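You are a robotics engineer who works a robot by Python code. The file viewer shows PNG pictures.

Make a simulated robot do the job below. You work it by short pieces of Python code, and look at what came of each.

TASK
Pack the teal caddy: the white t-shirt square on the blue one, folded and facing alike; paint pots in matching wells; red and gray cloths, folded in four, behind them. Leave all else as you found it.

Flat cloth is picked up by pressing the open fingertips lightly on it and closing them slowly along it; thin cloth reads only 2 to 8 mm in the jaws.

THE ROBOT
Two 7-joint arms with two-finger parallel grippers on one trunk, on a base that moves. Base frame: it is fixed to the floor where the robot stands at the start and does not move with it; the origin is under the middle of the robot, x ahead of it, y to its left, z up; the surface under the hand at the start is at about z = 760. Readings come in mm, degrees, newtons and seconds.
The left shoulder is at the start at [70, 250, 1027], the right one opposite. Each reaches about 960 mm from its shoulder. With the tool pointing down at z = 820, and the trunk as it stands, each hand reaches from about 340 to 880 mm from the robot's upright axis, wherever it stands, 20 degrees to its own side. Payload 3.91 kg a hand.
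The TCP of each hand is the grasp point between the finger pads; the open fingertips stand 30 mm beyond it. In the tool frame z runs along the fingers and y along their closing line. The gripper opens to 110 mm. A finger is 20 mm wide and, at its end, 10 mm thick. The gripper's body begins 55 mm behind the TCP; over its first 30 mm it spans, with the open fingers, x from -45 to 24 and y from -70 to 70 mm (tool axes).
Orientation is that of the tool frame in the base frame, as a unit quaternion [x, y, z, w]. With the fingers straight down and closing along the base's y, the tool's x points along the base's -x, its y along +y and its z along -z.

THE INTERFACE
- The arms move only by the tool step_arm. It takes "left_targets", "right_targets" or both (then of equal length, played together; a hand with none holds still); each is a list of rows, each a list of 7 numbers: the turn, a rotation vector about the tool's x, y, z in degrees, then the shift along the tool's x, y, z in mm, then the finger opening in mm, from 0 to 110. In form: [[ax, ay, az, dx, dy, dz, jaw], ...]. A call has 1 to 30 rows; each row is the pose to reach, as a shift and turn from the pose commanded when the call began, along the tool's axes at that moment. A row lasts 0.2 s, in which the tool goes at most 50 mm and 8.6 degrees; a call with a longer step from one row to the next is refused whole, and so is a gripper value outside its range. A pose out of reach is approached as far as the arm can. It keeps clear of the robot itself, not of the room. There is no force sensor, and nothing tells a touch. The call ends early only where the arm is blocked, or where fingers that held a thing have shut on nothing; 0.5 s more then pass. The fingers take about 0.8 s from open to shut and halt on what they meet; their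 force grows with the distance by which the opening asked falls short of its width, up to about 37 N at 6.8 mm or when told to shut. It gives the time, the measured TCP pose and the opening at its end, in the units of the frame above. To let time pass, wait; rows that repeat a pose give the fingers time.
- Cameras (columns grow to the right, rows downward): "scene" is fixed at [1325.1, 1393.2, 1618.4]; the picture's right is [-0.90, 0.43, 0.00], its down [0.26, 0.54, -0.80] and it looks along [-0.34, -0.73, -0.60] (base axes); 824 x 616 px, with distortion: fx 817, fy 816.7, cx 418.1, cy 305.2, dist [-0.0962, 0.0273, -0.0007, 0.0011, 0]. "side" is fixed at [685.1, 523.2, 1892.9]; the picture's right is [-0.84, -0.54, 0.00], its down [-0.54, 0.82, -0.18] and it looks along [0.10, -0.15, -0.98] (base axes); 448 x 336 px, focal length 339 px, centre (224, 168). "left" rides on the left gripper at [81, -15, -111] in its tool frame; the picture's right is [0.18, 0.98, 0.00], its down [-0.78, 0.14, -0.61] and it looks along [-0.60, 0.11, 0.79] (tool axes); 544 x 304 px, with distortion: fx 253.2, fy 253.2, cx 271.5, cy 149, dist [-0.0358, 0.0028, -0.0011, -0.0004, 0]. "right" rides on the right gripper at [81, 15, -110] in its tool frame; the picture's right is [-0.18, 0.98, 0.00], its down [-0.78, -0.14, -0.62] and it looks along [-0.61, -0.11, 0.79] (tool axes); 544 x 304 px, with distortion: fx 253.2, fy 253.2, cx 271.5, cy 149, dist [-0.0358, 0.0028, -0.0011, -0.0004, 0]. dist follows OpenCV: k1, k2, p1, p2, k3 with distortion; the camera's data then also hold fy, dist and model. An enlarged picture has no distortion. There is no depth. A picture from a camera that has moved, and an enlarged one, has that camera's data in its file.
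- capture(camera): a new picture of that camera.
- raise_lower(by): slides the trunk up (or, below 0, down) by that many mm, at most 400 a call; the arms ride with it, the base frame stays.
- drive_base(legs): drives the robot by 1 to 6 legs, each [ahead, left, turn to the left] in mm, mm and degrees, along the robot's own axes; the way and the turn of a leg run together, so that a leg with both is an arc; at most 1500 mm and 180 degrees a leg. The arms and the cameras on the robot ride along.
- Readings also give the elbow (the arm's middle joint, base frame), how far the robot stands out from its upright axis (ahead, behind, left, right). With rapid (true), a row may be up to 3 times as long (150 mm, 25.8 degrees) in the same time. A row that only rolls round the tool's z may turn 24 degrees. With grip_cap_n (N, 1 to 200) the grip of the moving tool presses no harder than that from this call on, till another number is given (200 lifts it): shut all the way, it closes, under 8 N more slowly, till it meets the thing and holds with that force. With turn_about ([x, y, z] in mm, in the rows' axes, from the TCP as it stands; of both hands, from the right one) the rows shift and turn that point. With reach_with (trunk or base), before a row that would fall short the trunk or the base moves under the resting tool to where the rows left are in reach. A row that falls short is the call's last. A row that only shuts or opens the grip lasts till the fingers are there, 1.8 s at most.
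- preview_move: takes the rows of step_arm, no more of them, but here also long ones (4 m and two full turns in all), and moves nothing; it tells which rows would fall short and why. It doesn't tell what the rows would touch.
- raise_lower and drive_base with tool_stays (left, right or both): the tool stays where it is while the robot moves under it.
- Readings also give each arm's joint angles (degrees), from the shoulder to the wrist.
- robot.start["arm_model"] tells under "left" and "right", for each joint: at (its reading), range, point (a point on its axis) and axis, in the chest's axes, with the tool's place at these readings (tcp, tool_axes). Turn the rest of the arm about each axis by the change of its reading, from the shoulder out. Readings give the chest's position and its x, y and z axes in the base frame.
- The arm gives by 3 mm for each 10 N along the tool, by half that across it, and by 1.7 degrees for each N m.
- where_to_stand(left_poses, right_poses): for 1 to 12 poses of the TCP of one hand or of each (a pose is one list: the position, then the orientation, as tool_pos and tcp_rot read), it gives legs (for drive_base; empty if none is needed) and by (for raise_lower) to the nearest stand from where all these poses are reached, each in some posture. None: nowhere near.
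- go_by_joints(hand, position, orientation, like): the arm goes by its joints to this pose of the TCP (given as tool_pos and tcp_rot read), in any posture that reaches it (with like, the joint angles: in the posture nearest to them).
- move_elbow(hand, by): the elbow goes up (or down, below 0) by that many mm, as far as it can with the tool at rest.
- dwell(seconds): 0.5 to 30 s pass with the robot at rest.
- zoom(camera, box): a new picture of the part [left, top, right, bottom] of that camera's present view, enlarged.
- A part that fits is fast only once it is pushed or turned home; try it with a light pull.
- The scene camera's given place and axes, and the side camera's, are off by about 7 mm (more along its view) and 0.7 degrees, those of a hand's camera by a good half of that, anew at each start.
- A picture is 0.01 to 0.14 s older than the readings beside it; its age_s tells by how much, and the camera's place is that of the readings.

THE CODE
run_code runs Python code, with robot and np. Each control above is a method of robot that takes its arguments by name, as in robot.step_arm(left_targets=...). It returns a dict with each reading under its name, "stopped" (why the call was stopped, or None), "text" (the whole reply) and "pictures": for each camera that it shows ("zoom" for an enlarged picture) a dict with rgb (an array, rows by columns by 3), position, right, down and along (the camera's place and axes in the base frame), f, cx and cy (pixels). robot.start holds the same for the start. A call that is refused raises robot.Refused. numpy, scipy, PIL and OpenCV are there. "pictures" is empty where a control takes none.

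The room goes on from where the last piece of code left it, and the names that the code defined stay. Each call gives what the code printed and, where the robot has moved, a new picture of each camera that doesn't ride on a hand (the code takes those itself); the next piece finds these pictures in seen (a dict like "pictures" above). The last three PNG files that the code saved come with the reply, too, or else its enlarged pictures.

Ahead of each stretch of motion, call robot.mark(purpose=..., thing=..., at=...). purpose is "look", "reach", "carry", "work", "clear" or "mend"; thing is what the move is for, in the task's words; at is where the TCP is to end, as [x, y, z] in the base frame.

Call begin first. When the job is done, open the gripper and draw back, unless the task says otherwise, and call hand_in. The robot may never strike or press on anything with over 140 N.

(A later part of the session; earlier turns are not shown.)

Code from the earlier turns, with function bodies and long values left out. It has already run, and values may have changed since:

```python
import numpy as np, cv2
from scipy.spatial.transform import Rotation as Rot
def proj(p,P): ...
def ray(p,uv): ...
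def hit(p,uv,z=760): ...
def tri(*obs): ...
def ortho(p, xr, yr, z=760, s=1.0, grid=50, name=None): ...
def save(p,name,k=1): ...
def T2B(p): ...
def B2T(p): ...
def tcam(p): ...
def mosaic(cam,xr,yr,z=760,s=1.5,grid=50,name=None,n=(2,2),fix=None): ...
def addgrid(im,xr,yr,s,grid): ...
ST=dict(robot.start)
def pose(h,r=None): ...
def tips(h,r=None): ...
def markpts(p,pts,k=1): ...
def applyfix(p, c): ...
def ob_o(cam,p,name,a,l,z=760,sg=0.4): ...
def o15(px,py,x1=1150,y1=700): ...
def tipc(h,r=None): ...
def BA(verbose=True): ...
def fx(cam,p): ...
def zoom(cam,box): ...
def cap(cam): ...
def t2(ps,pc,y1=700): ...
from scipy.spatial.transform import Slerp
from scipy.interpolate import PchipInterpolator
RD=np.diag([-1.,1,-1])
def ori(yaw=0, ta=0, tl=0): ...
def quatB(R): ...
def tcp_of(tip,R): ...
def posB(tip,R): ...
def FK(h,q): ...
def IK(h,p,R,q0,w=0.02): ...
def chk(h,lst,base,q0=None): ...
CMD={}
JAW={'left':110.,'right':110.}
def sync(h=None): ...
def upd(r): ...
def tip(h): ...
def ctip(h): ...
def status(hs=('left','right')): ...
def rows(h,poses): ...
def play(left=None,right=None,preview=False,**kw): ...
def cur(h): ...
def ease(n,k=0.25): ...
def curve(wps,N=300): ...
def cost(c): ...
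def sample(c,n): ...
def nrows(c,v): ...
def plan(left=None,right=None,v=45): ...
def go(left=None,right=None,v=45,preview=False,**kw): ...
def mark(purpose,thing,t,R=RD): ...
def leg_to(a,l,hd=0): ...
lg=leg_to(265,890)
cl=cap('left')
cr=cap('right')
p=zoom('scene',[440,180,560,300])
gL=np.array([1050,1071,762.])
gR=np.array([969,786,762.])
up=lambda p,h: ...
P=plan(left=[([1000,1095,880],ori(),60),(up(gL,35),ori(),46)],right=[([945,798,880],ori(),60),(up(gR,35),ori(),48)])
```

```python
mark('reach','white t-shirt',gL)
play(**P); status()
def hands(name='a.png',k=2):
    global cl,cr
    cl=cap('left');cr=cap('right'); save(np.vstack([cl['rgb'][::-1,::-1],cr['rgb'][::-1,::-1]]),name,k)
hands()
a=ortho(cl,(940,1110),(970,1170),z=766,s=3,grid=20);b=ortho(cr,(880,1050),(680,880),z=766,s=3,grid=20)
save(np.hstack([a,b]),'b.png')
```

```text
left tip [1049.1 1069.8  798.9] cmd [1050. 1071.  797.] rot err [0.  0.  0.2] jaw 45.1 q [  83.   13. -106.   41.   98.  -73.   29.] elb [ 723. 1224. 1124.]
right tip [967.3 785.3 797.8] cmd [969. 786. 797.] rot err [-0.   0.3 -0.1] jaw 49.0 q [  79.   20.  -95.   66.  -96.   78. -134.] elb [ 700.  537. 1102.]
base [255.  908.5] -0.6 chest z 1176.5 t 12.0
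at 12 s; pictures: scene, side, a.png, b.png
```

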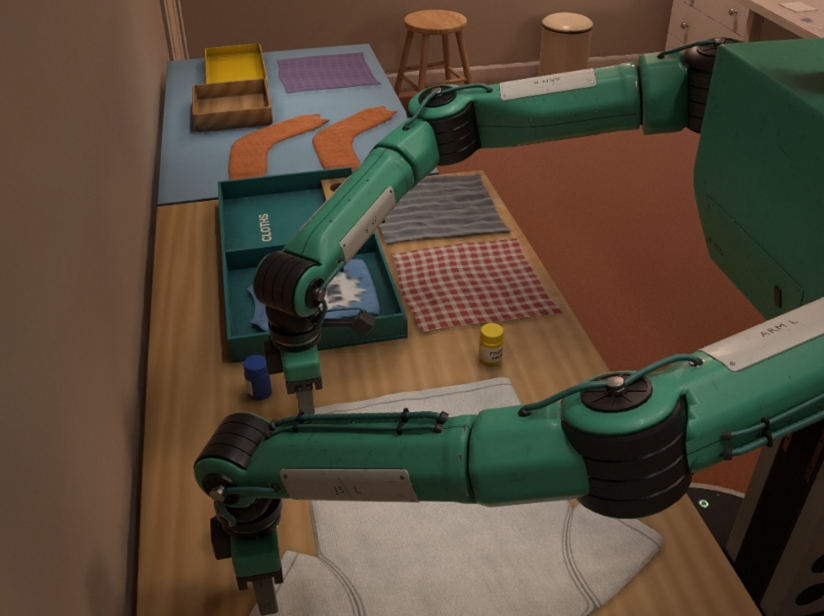

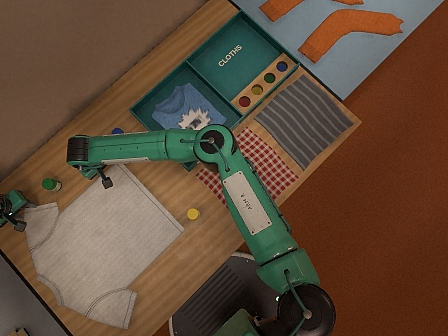

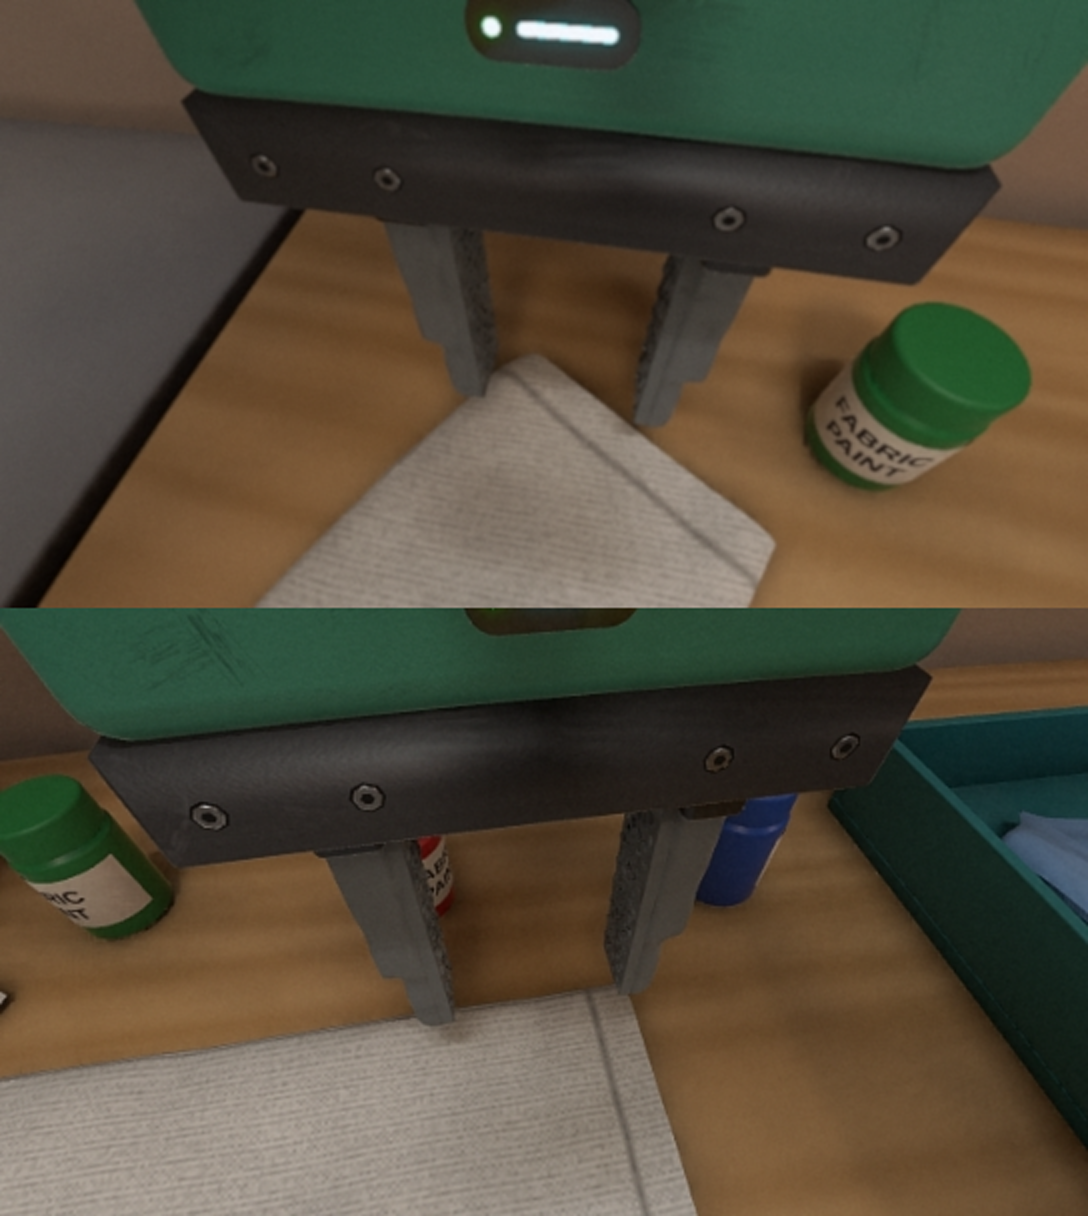

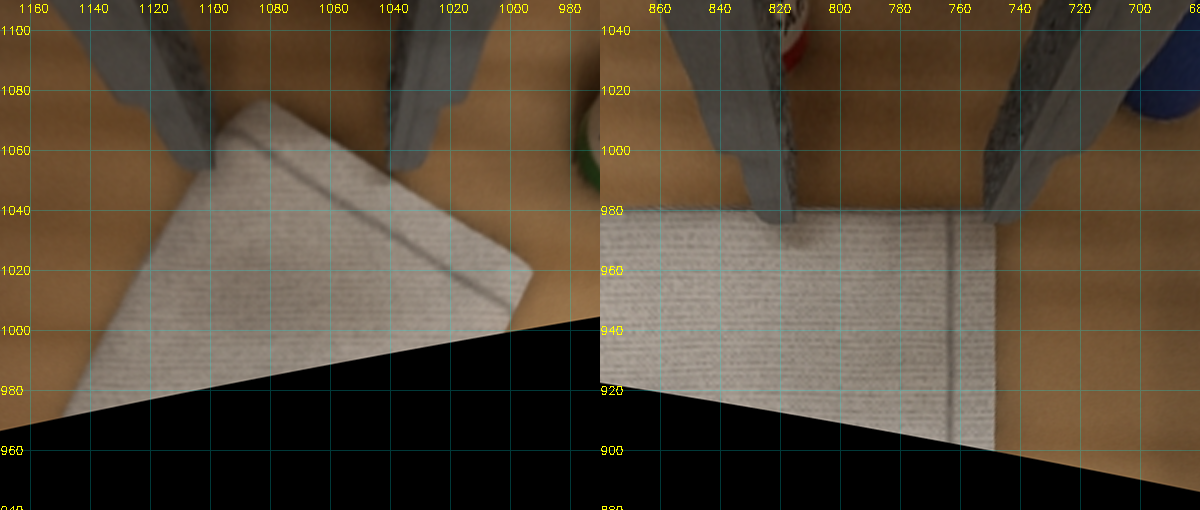

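```python
gL=np.array([1049,1070,762.]); gR=np.array([968,786,762.])
go(left=[(gL,ori(),46)],right=[(gR,ori(),48)],v=14); status(); hands()
```

```text
left tip [1047.9 1069.1  765.6] cmd [1049. 1070.  762.] rot err [-0.2  0.1  0.1] jaw 45.1 q [  81.   11. -108.   37.  100.  -71.   27.] elb [ 722. 1211. 1107.]
right tip [966.4 785.2 763.2] cmd [968. 786. 762.] rot err [-0.   0.1 -0.1] jaw 47.9 q [  76.   19.  -96.   63.  -97.   75. -134.] elb [ 698.  544. 1084.]
base [255.  908.5] -0.6 chest z 1176.6 t 13.5
at 14 s; pictures: scene, side, a.png
```

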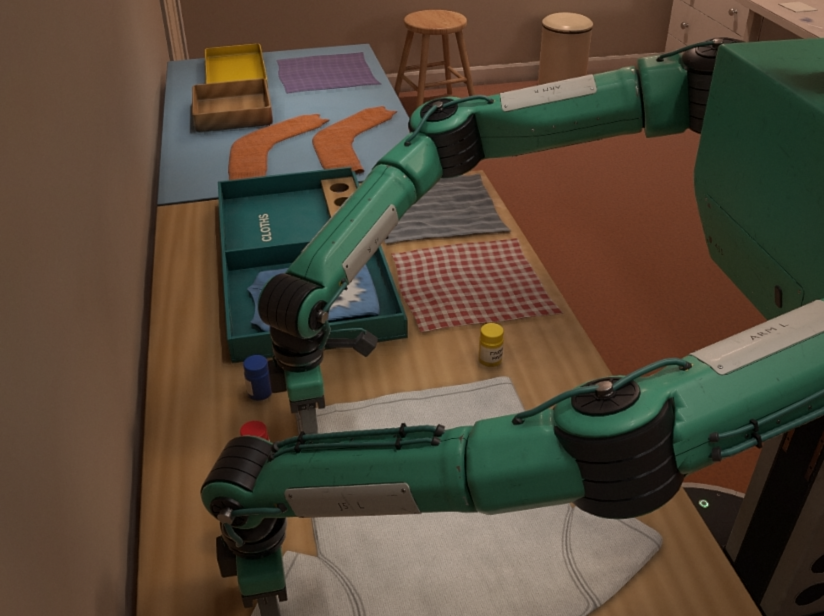

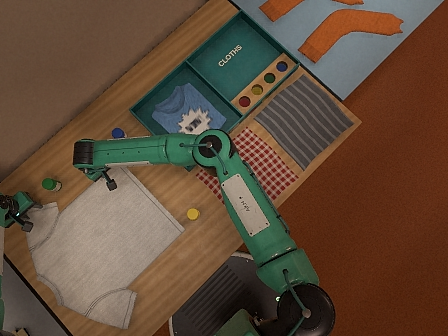

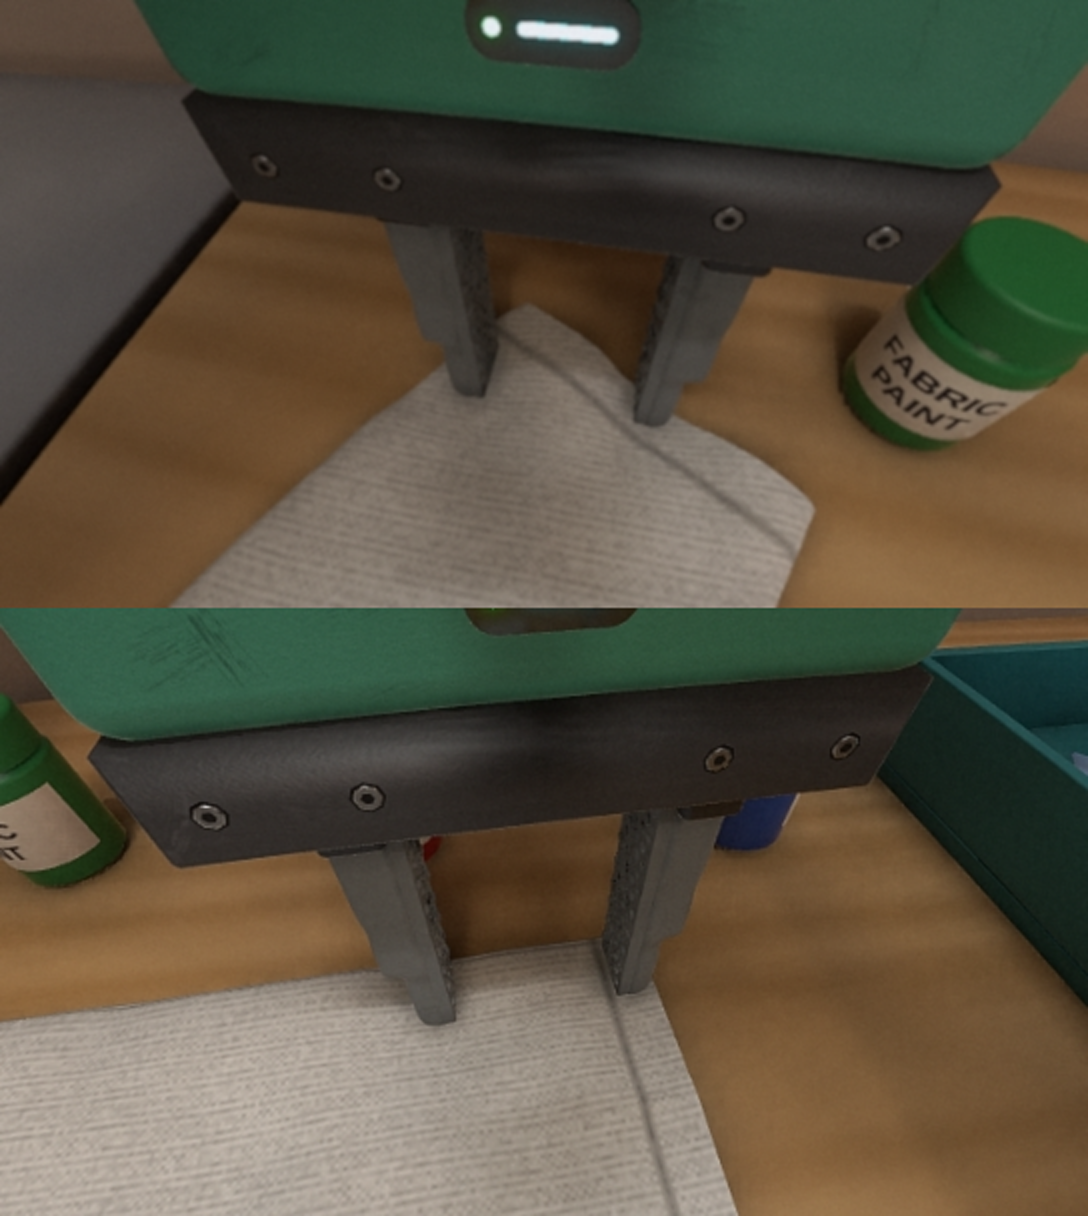

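```python
def pinch(h,shift=(0,0,0),dz=0,n=6,jend=12):
    t,R,j=cur(h); t=t+[0,0,dz]; out=[(t,R,j)]
    for i in range(1,n+1):
        jj=j+(jend-j)*i/n; out.append((t+np.array(shift)*i/n,R,jj))
    out+=[(t+np.array(shift),R,0)]*3
    return out
play(left=pinch('left'),right=pinch('right',(0,15,0),dz=-2)); status(); hands()
```

```text
left tip [1047.6 1068.5  765.7] cmd [1049. 1070.  762.] rot err [0.1 0.  0. ] jaw 4.2 q [  81.   11. -108.   38.  100.  -71.   27.] elb [ 722. 1211. 1107.]
right tip [966.  800.5 761.6] cmd [968. 801. 760.] rot err [-0.1 -0.1  0. ] jaw 3.4 q [  76.   17.  -96.   63.  -98.   75. -133.] elb [ 701.  556. 1083.]
base [255.  908.5] -0.6 chest z 1176.6 t 20.7
at 21 s; pictures: scene, side, a.png
```

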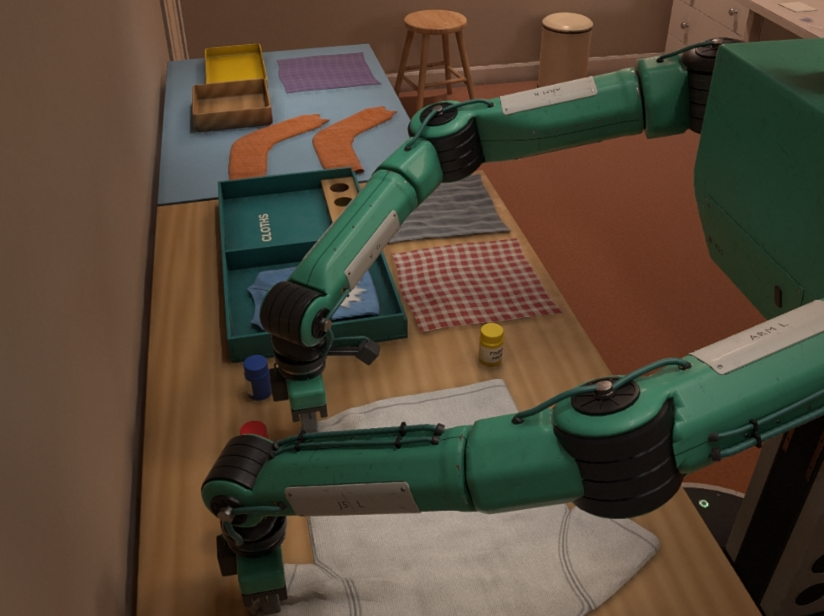

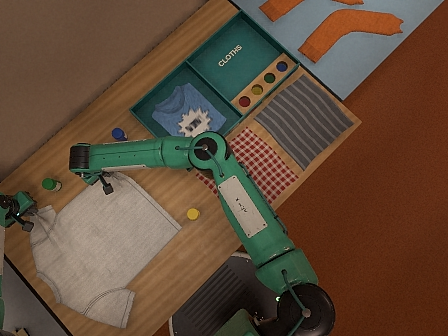

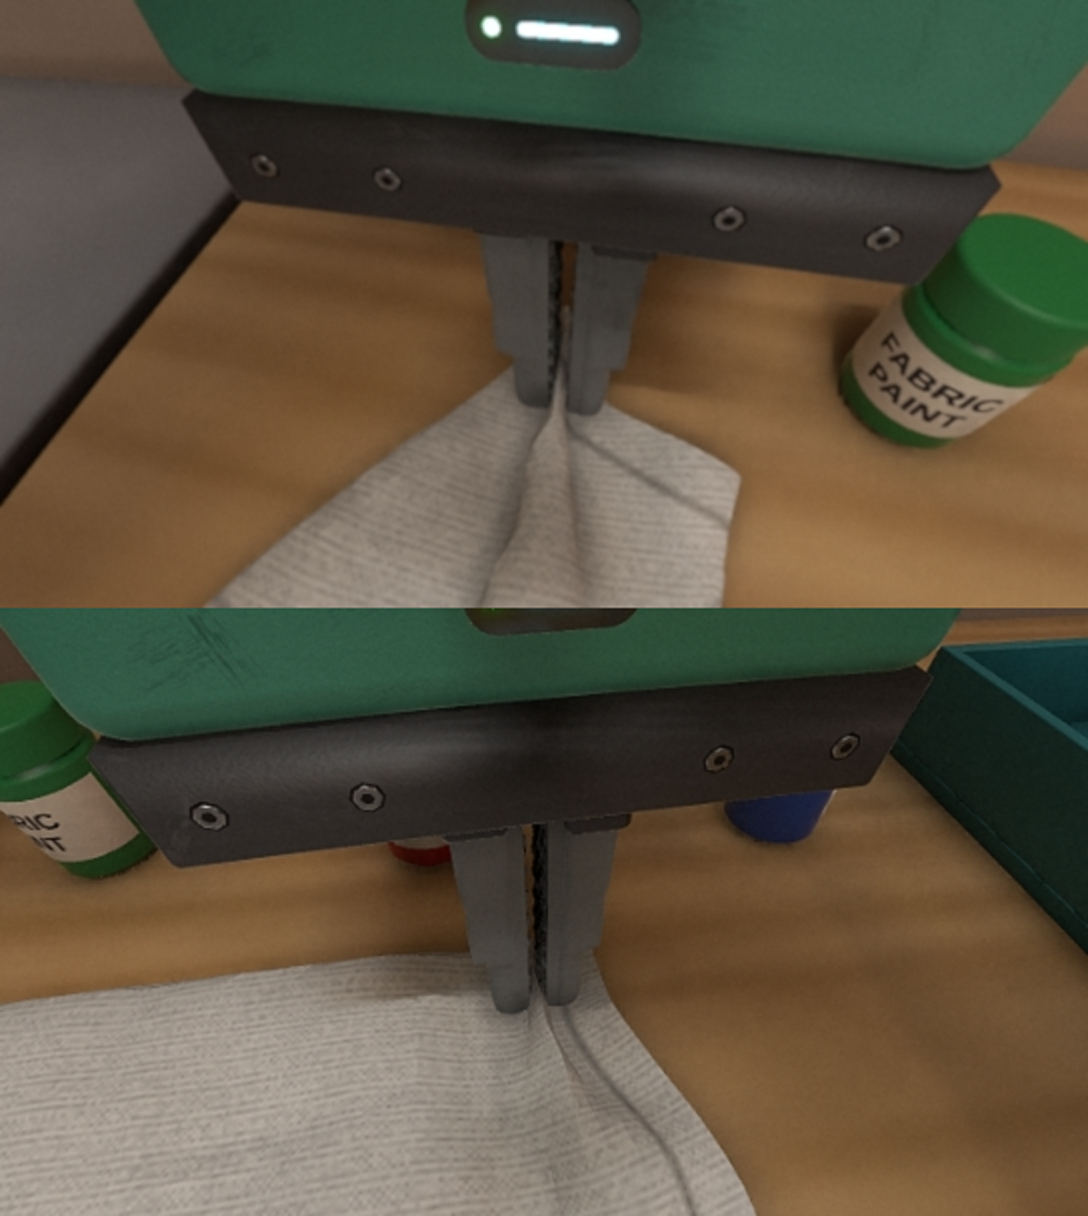

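```python
m=mosaic('side',(500,1120),(650,1270),z=766,s=1.7,name='a.png',n=(3,3))
m=mosaic('scene',(500,1120),(650,1270),z=766,s=1.7,name='b.png',n=(3,3))
```

```text
at 21 s; pictures: a.png, b.png
```

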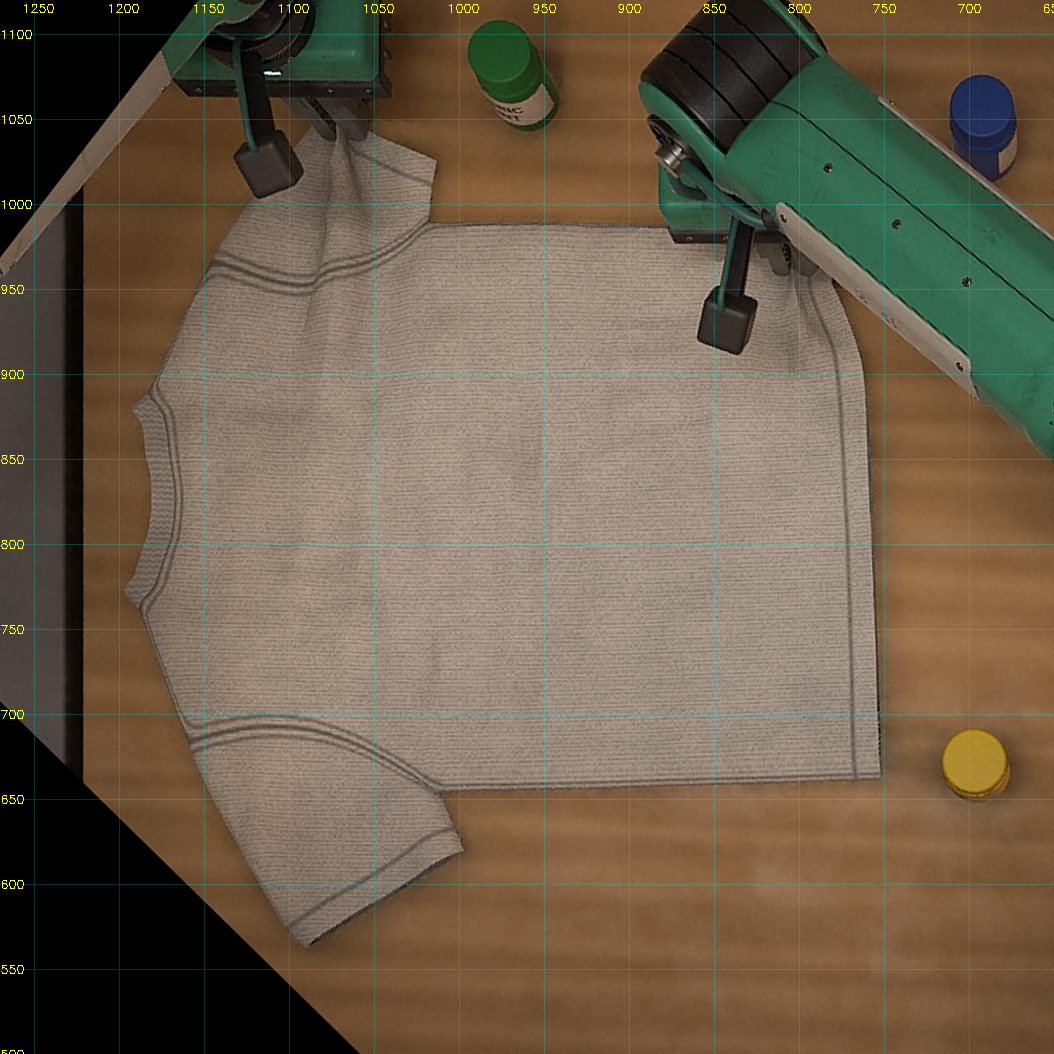

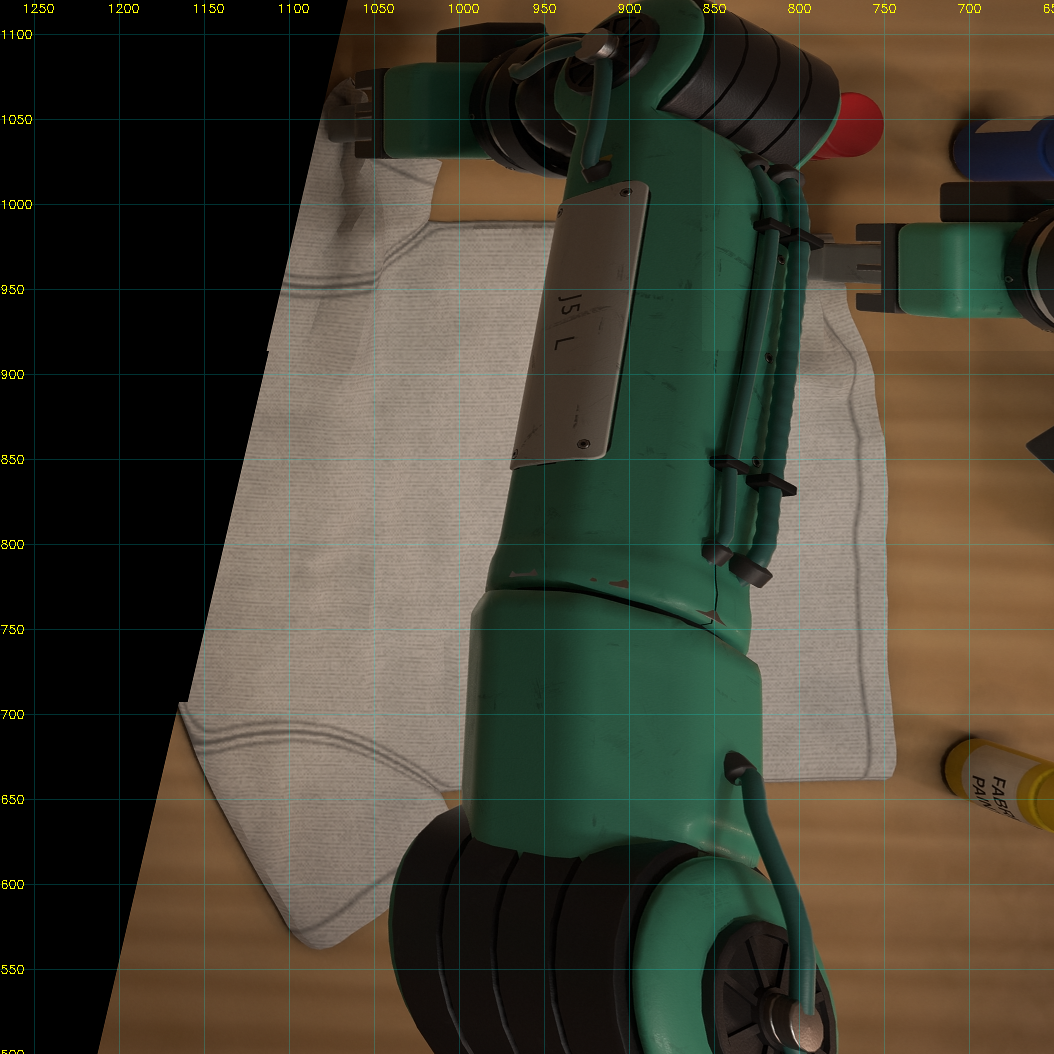

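```python
def arc(p0,p1,H,R0,R1,jaw=0,n=8,umax=1.0):
    p0=np.array(p0,float);p1=np.array(p1,float); sl=Slerp([0,1],Rot.from_matrix([R0,R1])); out=[]
    for u in np.linspace(0,umax,n+1)[1:]:
        c=(1-np.cos(np.pi*u))/2
        p=p0+(p1-p0)*c; p[2]=p0[2]+(p1[2]-p0[2])*u+H*np.sin(np.pi*u)
        out.append((p,sl(u).as_matrix(),jaw))
    return out
def arcrows(p0,p1,H,R0,R1,n,jaw=0,u0=0,u1=1.0):
    p0=np.array(p0,float);p1=np.array(p1,float); sl=Slerp([0,1],Rot.from_matrix([R0,R1])); out=[]
    for e in ease(n):
        u=min(1,u0+(u1-u0)*e); c=(1-np.cos(np.pi*u))/2
        p=p0+(p1-p0)*c; p[2]=p0[2]+(p1[2]-p0[2])*u+H*np.sin(np.pi*u)
        out.append((p,sl(u).as_matrix(),jaw))
    return out
Lr=arcrows(ctip('left'),[800,1072,792],100,ori(),ori(0,-48),22)
Rr=arcrows(ctip('right'),[878,799,787],36,ori(),ori(0,-48),22)
play(left=Lr,right=Rr,preview=True)
chk('left',[(x[0],x[1]) for x in Lr[5::4]],[255,908,1177]);chk('right',[(x[0],x[1]) for x in Rr[5::4]],[255,908,1177])
```

```text
every row is in reach
left [1020. 1070.  833.] [  86.   22. -105.   64.   86.  -66.   44.] 0.0 elbow [ 698. 1289. 1148.]
left [ 946. 1071.  874.] [  88.   35. -102.   93.   68.  -67.   65.] 0.0 elbow [ 660. 1370. 1163.]
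left [ 862. 1071.  869.] [  82.   43. -101.  115.   46.  -71.   83.] 0.0 elbow [ 624. 1415. 1133.]
left [ 808. 1072.  824.] [  71.   45. -102.  124.   20.  -76.   94.] 0.0 elbow [ 601. 1426. 1079.]
left [ 800. 1072.  792.] [  63.   45. -102.  123.    7.  -76.   97.] 0.0 elbow [ 584. 1426. 1041.]
right [957. 801. 789.] [  78.   22.  -97.   75. -107.   70. -123.] 0.0 elbow [ 691.  525. 1097.]
right [931. 800. 807.] [  79.   28.  -99.   90. -121.   68. -109.] 0.0 elbow [ 677.  486. 1106.]
right [901. 800. 809.] [  79.   31. -104.  102. -137.   67.  -95.] 0.0 elbow [ 667.  467. 1106.]
right [881. 799. 797.] [  81.   31. -113.  108. -154.   68.  -79.] 0.0 elbow [ 668.  466. 1115.]
right [878. 799. 787.] [  84.   28. -122.  108. -161.   68.  -68.] 0.0 elbow [ 680.  484. 1130.]
at 21 s; pictures: scene, side
```

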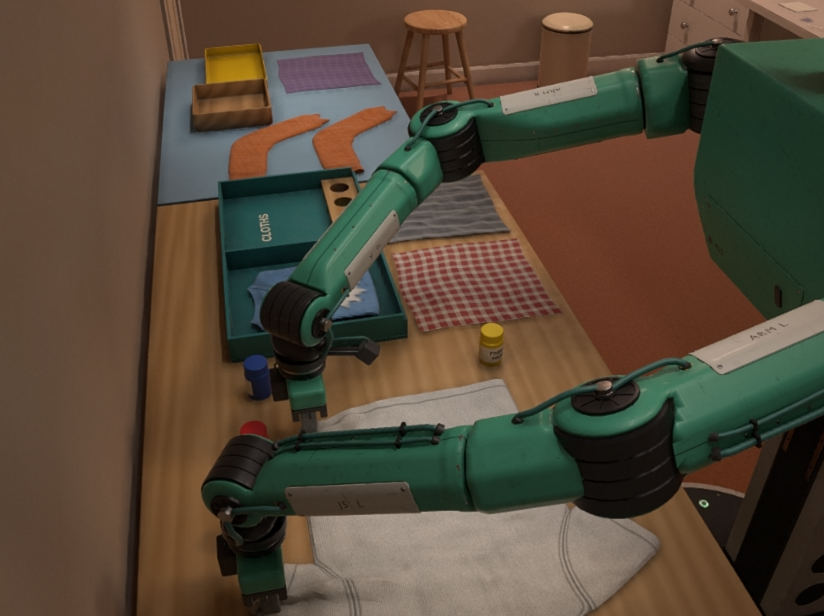

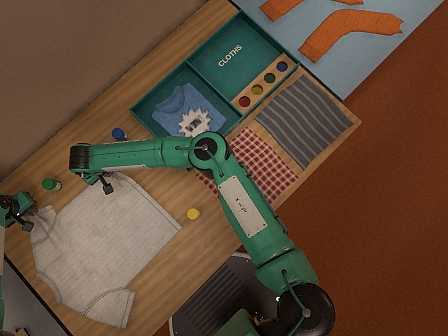

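```python
A_L=(ctip('left'),[800,1072,792],100,ori(),ori(0,-48)); A_R=(ctip('right'),[876,799,787],36,ori(),ori(0,-42))
mark('work','white t-shirt',[800,1072,792])
play(left=arcrows(*A_L,18,u1=0.85),right=arcrows(*A_R,18,u1=0.85)); status(); hands()
m=mosaic('side',(500,1120),(650,1270),z=766,s=1.5,name='b.png',n=(2,2))
save(zoom('scene',[240,340,640,616]),'c.png')
```

```text
left tip [ 812.5 1070.4  834.4] cmd [ 813.6 1071.9  832.9] rot err [0.1 0.3 0.1] jaw 4.2 q [  91.   40. -122.  126.   27.  -71.  108.] elb [ 651. 1400. 1171.]
right tip [879.4 798.6 801. ] cmd [881.  799.1 799.3] rot err [-0.   0.2 -0. ] jaw 3.4 q [  77.   33. -105.  108. -145.   70.  -89.] elb [ 662.  457. 1096.]
base [255.  908.5] -0.6 chest z 1176.8 t 25.3
at 25 s; pictures: scene, side, a.png, b.png, c.png
```

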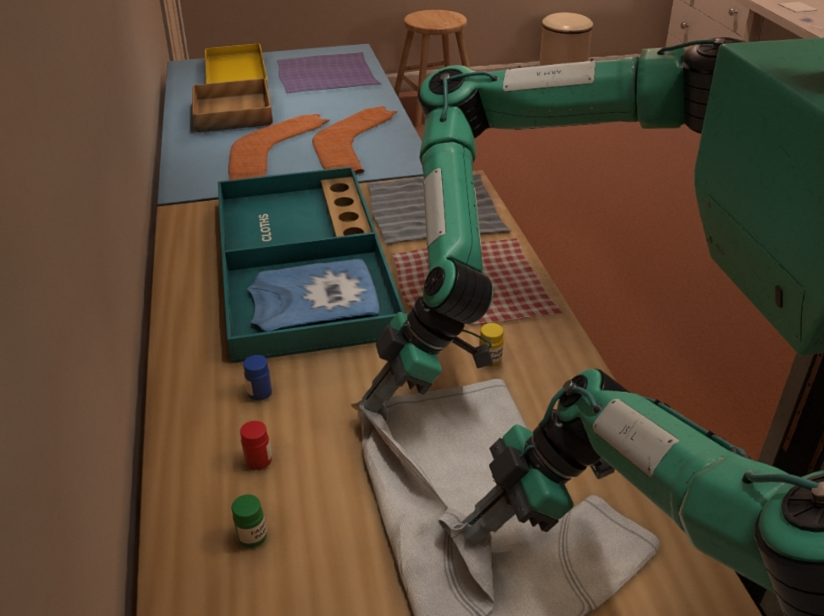

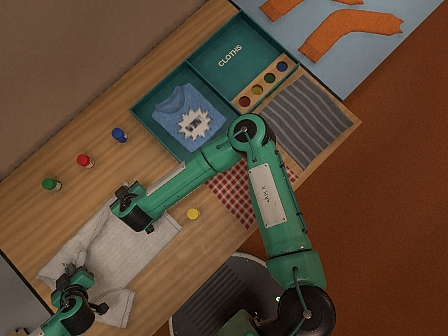

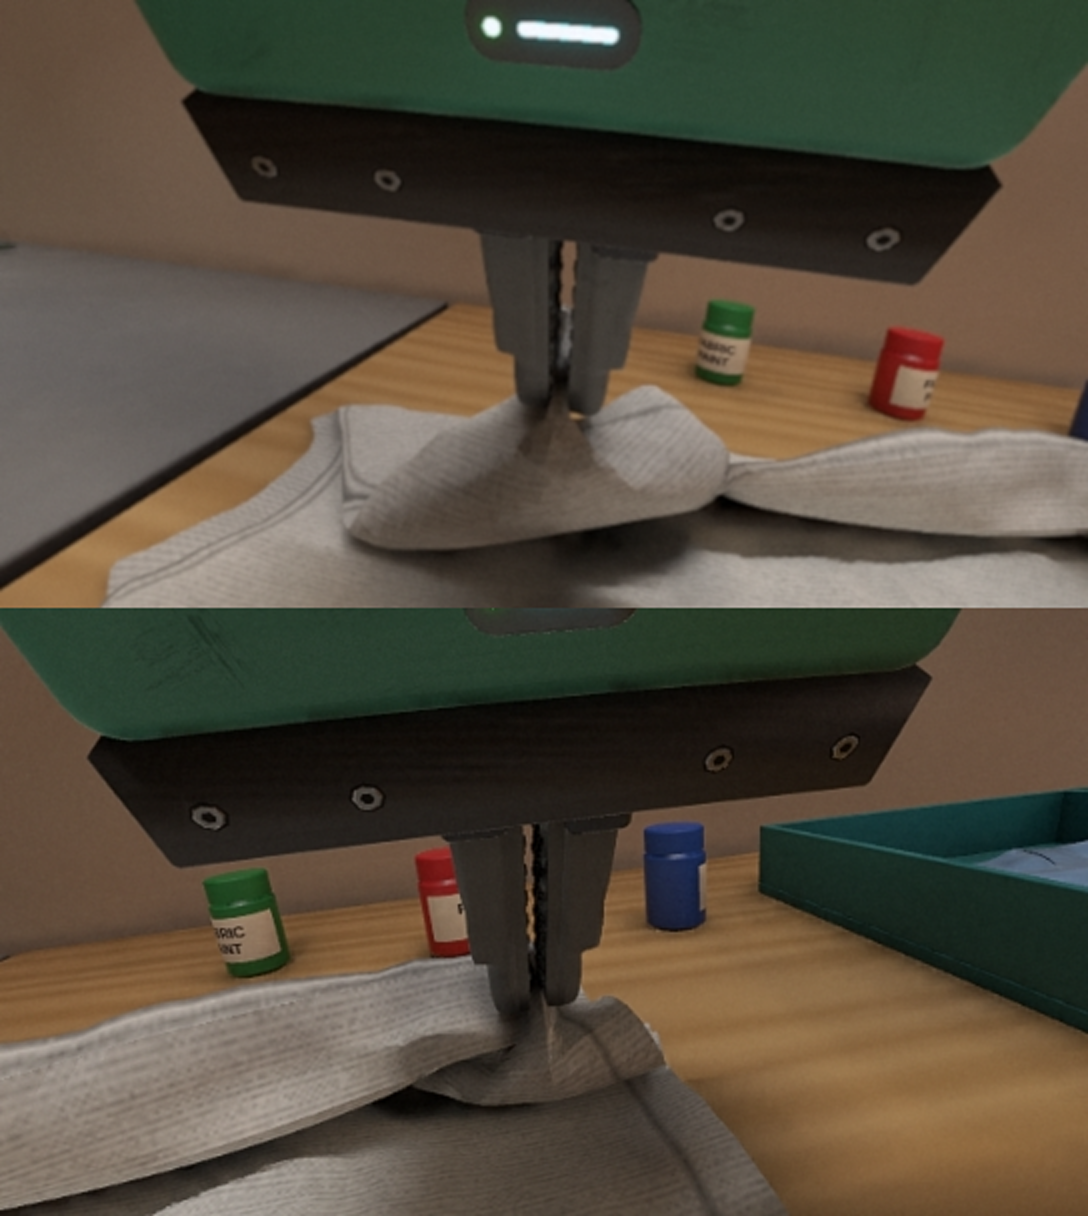

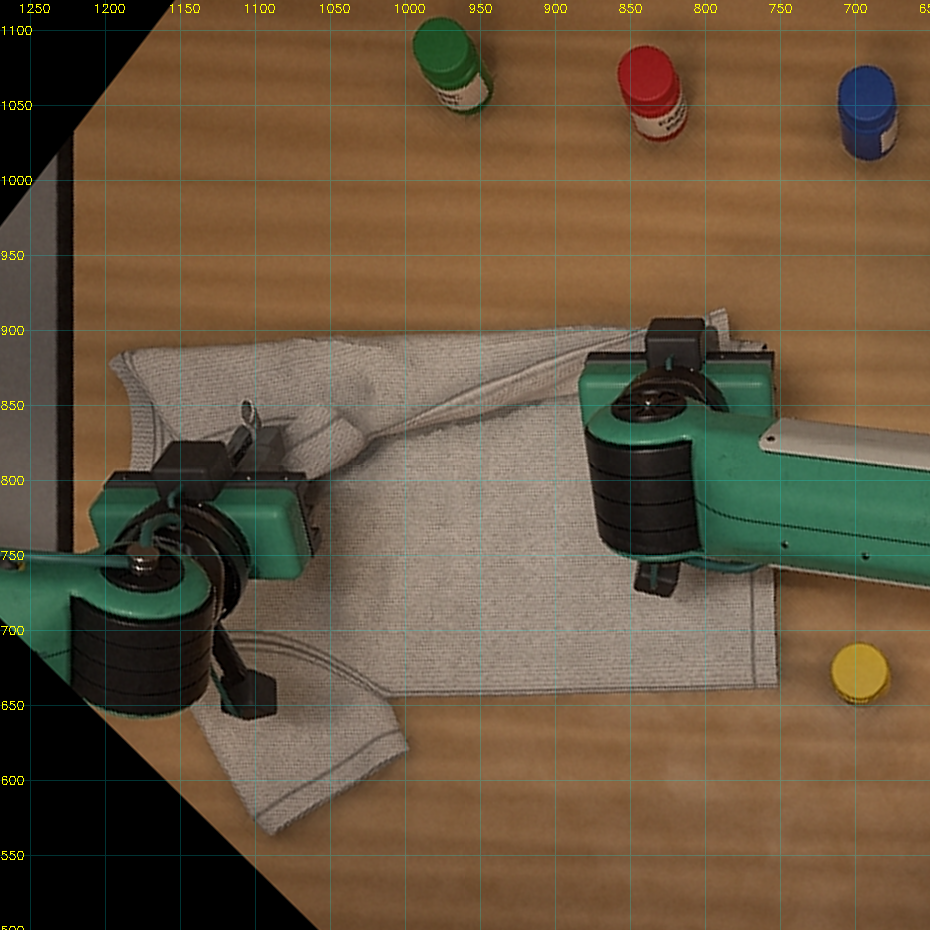

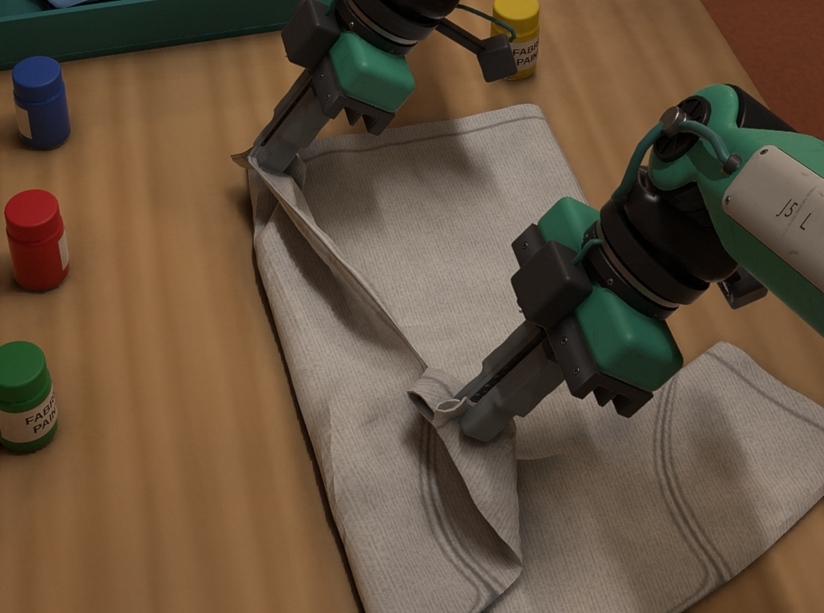

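```python
RLt=CMD['left'][1]; RRt=CMD['right'][1]
mark('mend','white t-shirt',[940,1072,882])
go(left=[([860,1072,875],RLt,0),([900,1072,896],RLt,0),([942,1072,882],RLt,0)],right=[([900,799,812],RRt,0),([917,799,814],RRt,0),([938,799,805],RRt,0)],v=18)
status(); hands()
m=mosaic('side',(500,1120),(650,1270),z=766,s=1.5,name='b.png',n=(2,2))
save(zoom('scene',[240,340,640,616]),'c.png')
```

```text
left tip [ 940.9 1070.6  883.2] cmd [ 942. 1072.  882.] rot err [-0.1  0.1 -0.1] jaw 4.2 q [  97.   37. -119.  108.   42.  -59.   93.] elb [ 663. 1381. 1209.]
right tip [935.9 798.9 806. ] cmd [938. 799. 805.] rot err [-0.   0.2 -0. ] jaw 3.4 q [  79.   30. -104.   99. -141.   65.  -95.] elb [ 672.  472. 1103.]
base [255.  908.5] -0.6 chest z 1176.2 t 27.9
at 28 s; pictures: scene, side, a.png, b.png, c.png
```

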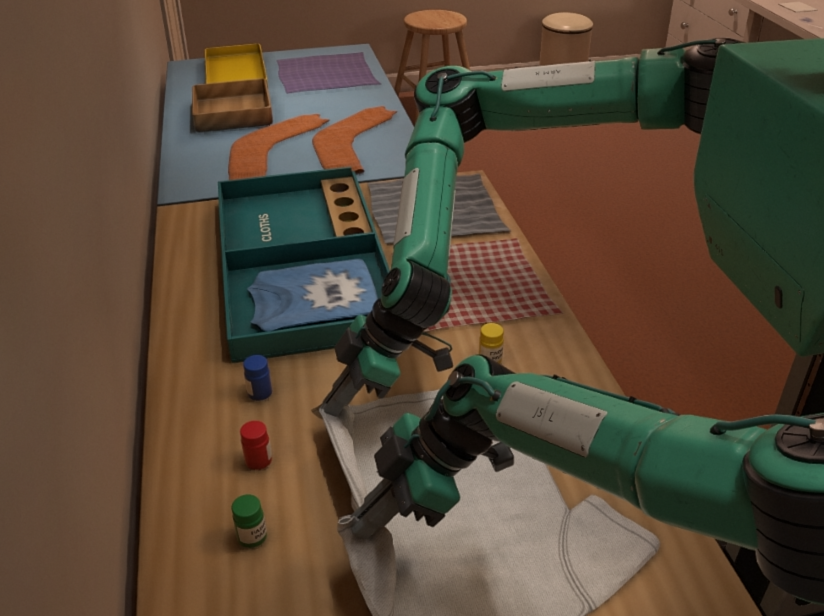

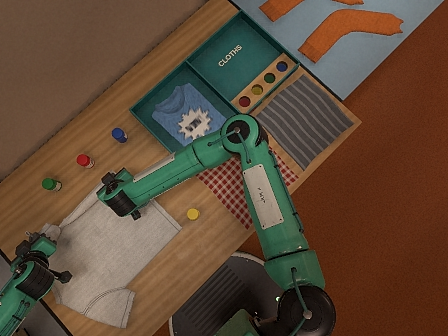

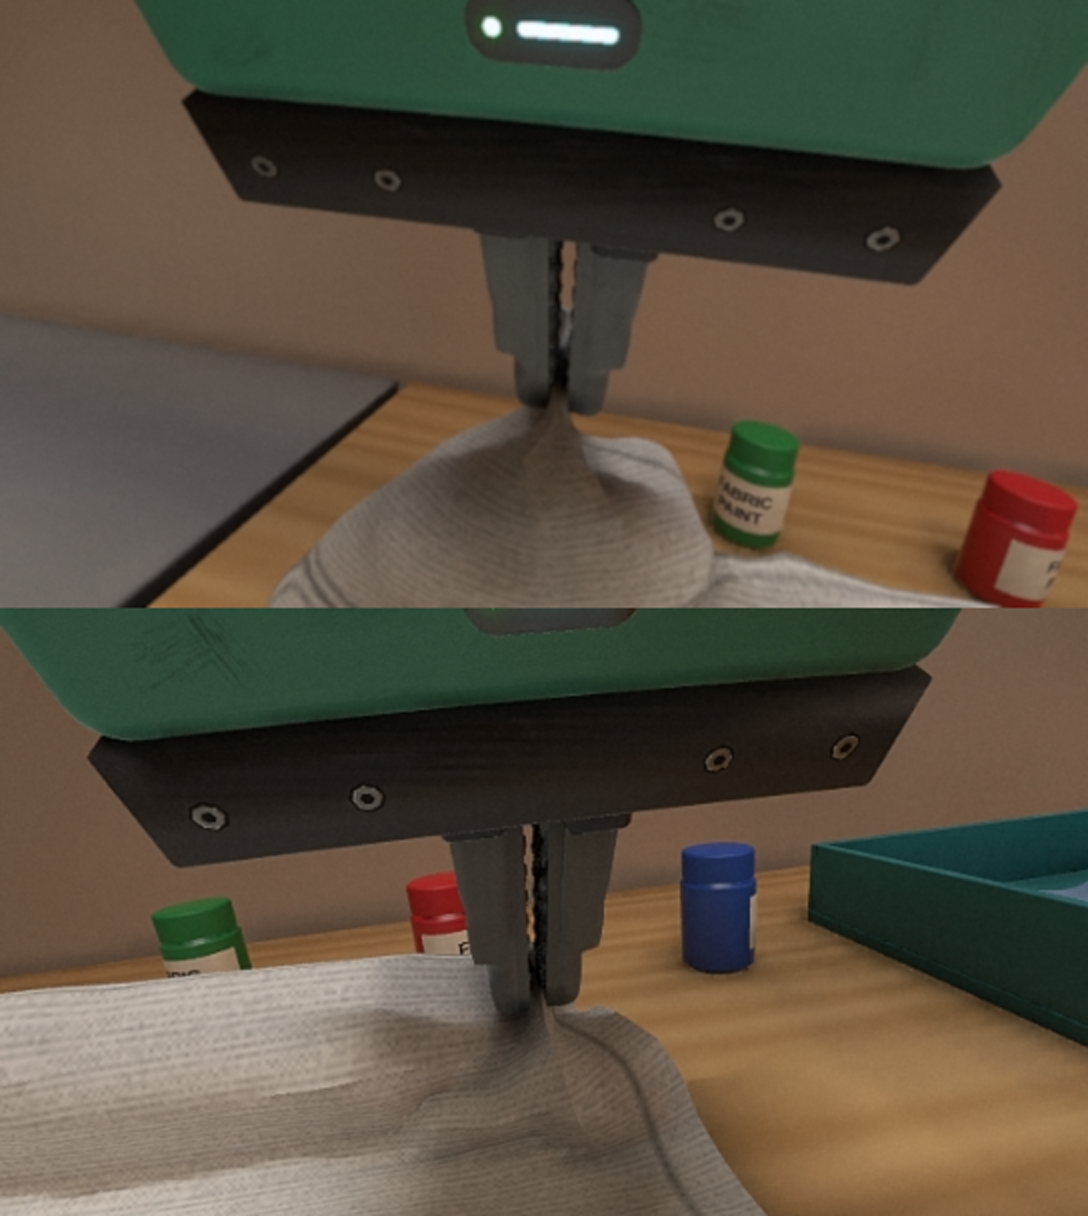

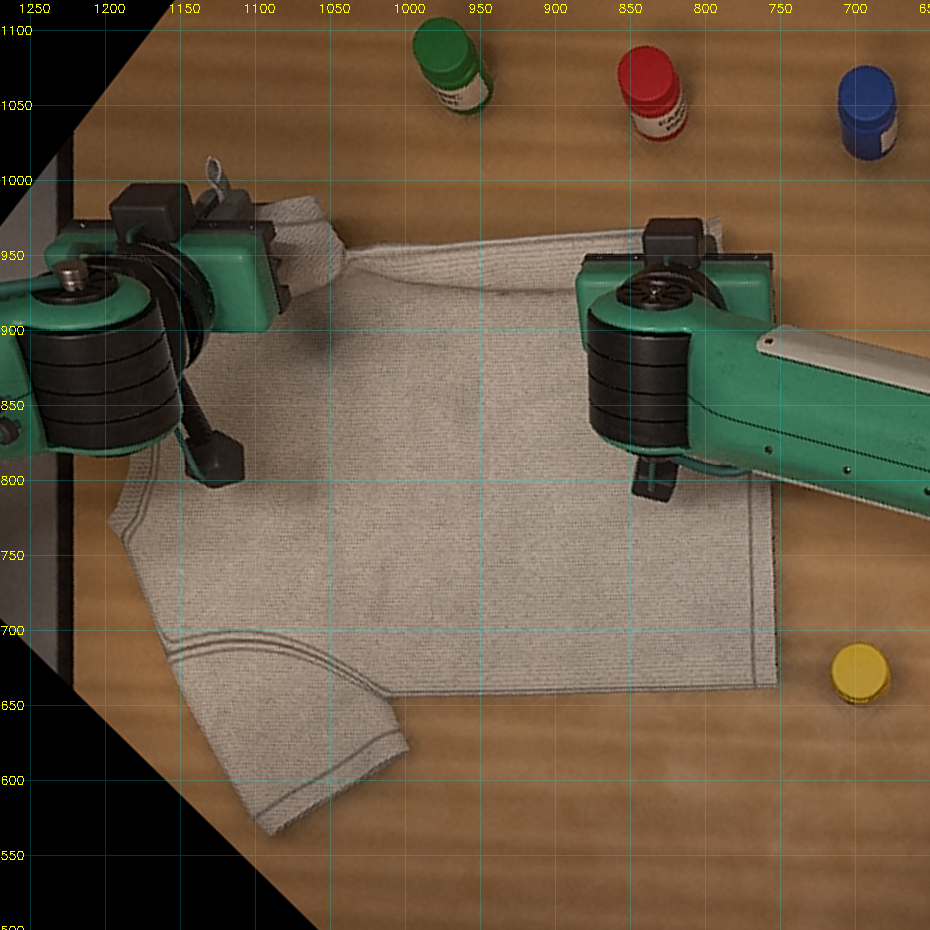

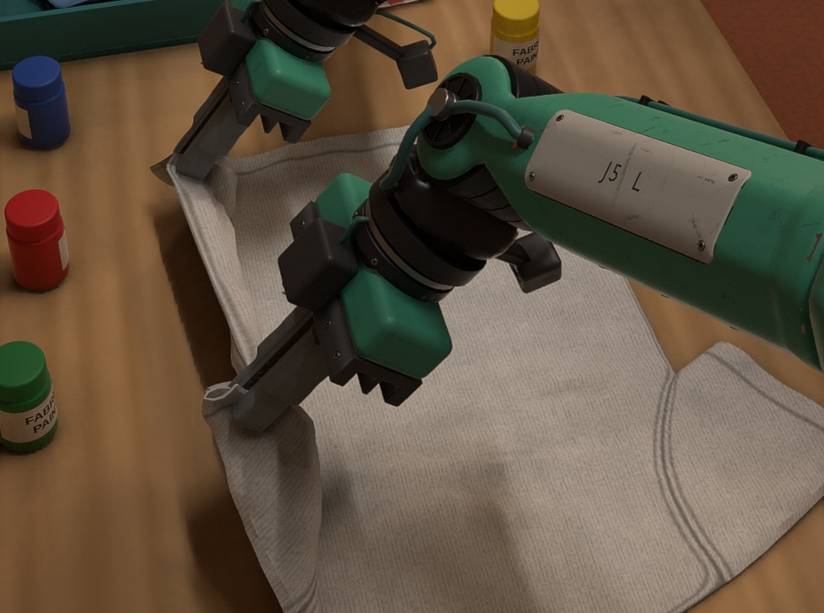

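```python
mark('work','white t-shirt',[825,1072,795])
go(left=[([912,1072,868],ori(0,-43),0),([870,1072,833],ori(0,-46),0),([832,1072,799],ori(0,-50),0)],right=[([922,799,801],ori(0,-38),0),([906,799,794],ori(0,-41),0),([892,799,784],ori(0,-44),0)],v=16)
def look(xr=(500,1120),yr=(650,1270),box=[240,340,640,616],z=766,s=1.5):
    status(); hands()
    mosaic('side',xr,yr,z=z,s=s,name='b.png',n=(2,2))
    save(zoom('scene',box),'c.png')
look()
```

```text
left tip [ 831.  1071.2  799.9] cmd [ 832. 1072.  799.] rot err [0.2 0.2 0.1] jaw 4.2 q [  83.   38. -124.  122.   10.  -74.  114.] elb [ 654. 1391. 1128.]
right tip [890.3 798.9 785.7] cmd [892. 799. 784.] rot err [ 0.  -0.1  0. ] jaw 3.4 q [  74.   32. -106.  107. -159.   70.  -83.] elb [ 657.  460. 1074.]
base [255.  908.5] -0.6 chest z 1176.1 t 30.8
at 31 s; pictures: scene, side, a.png, b.png, c.png
```

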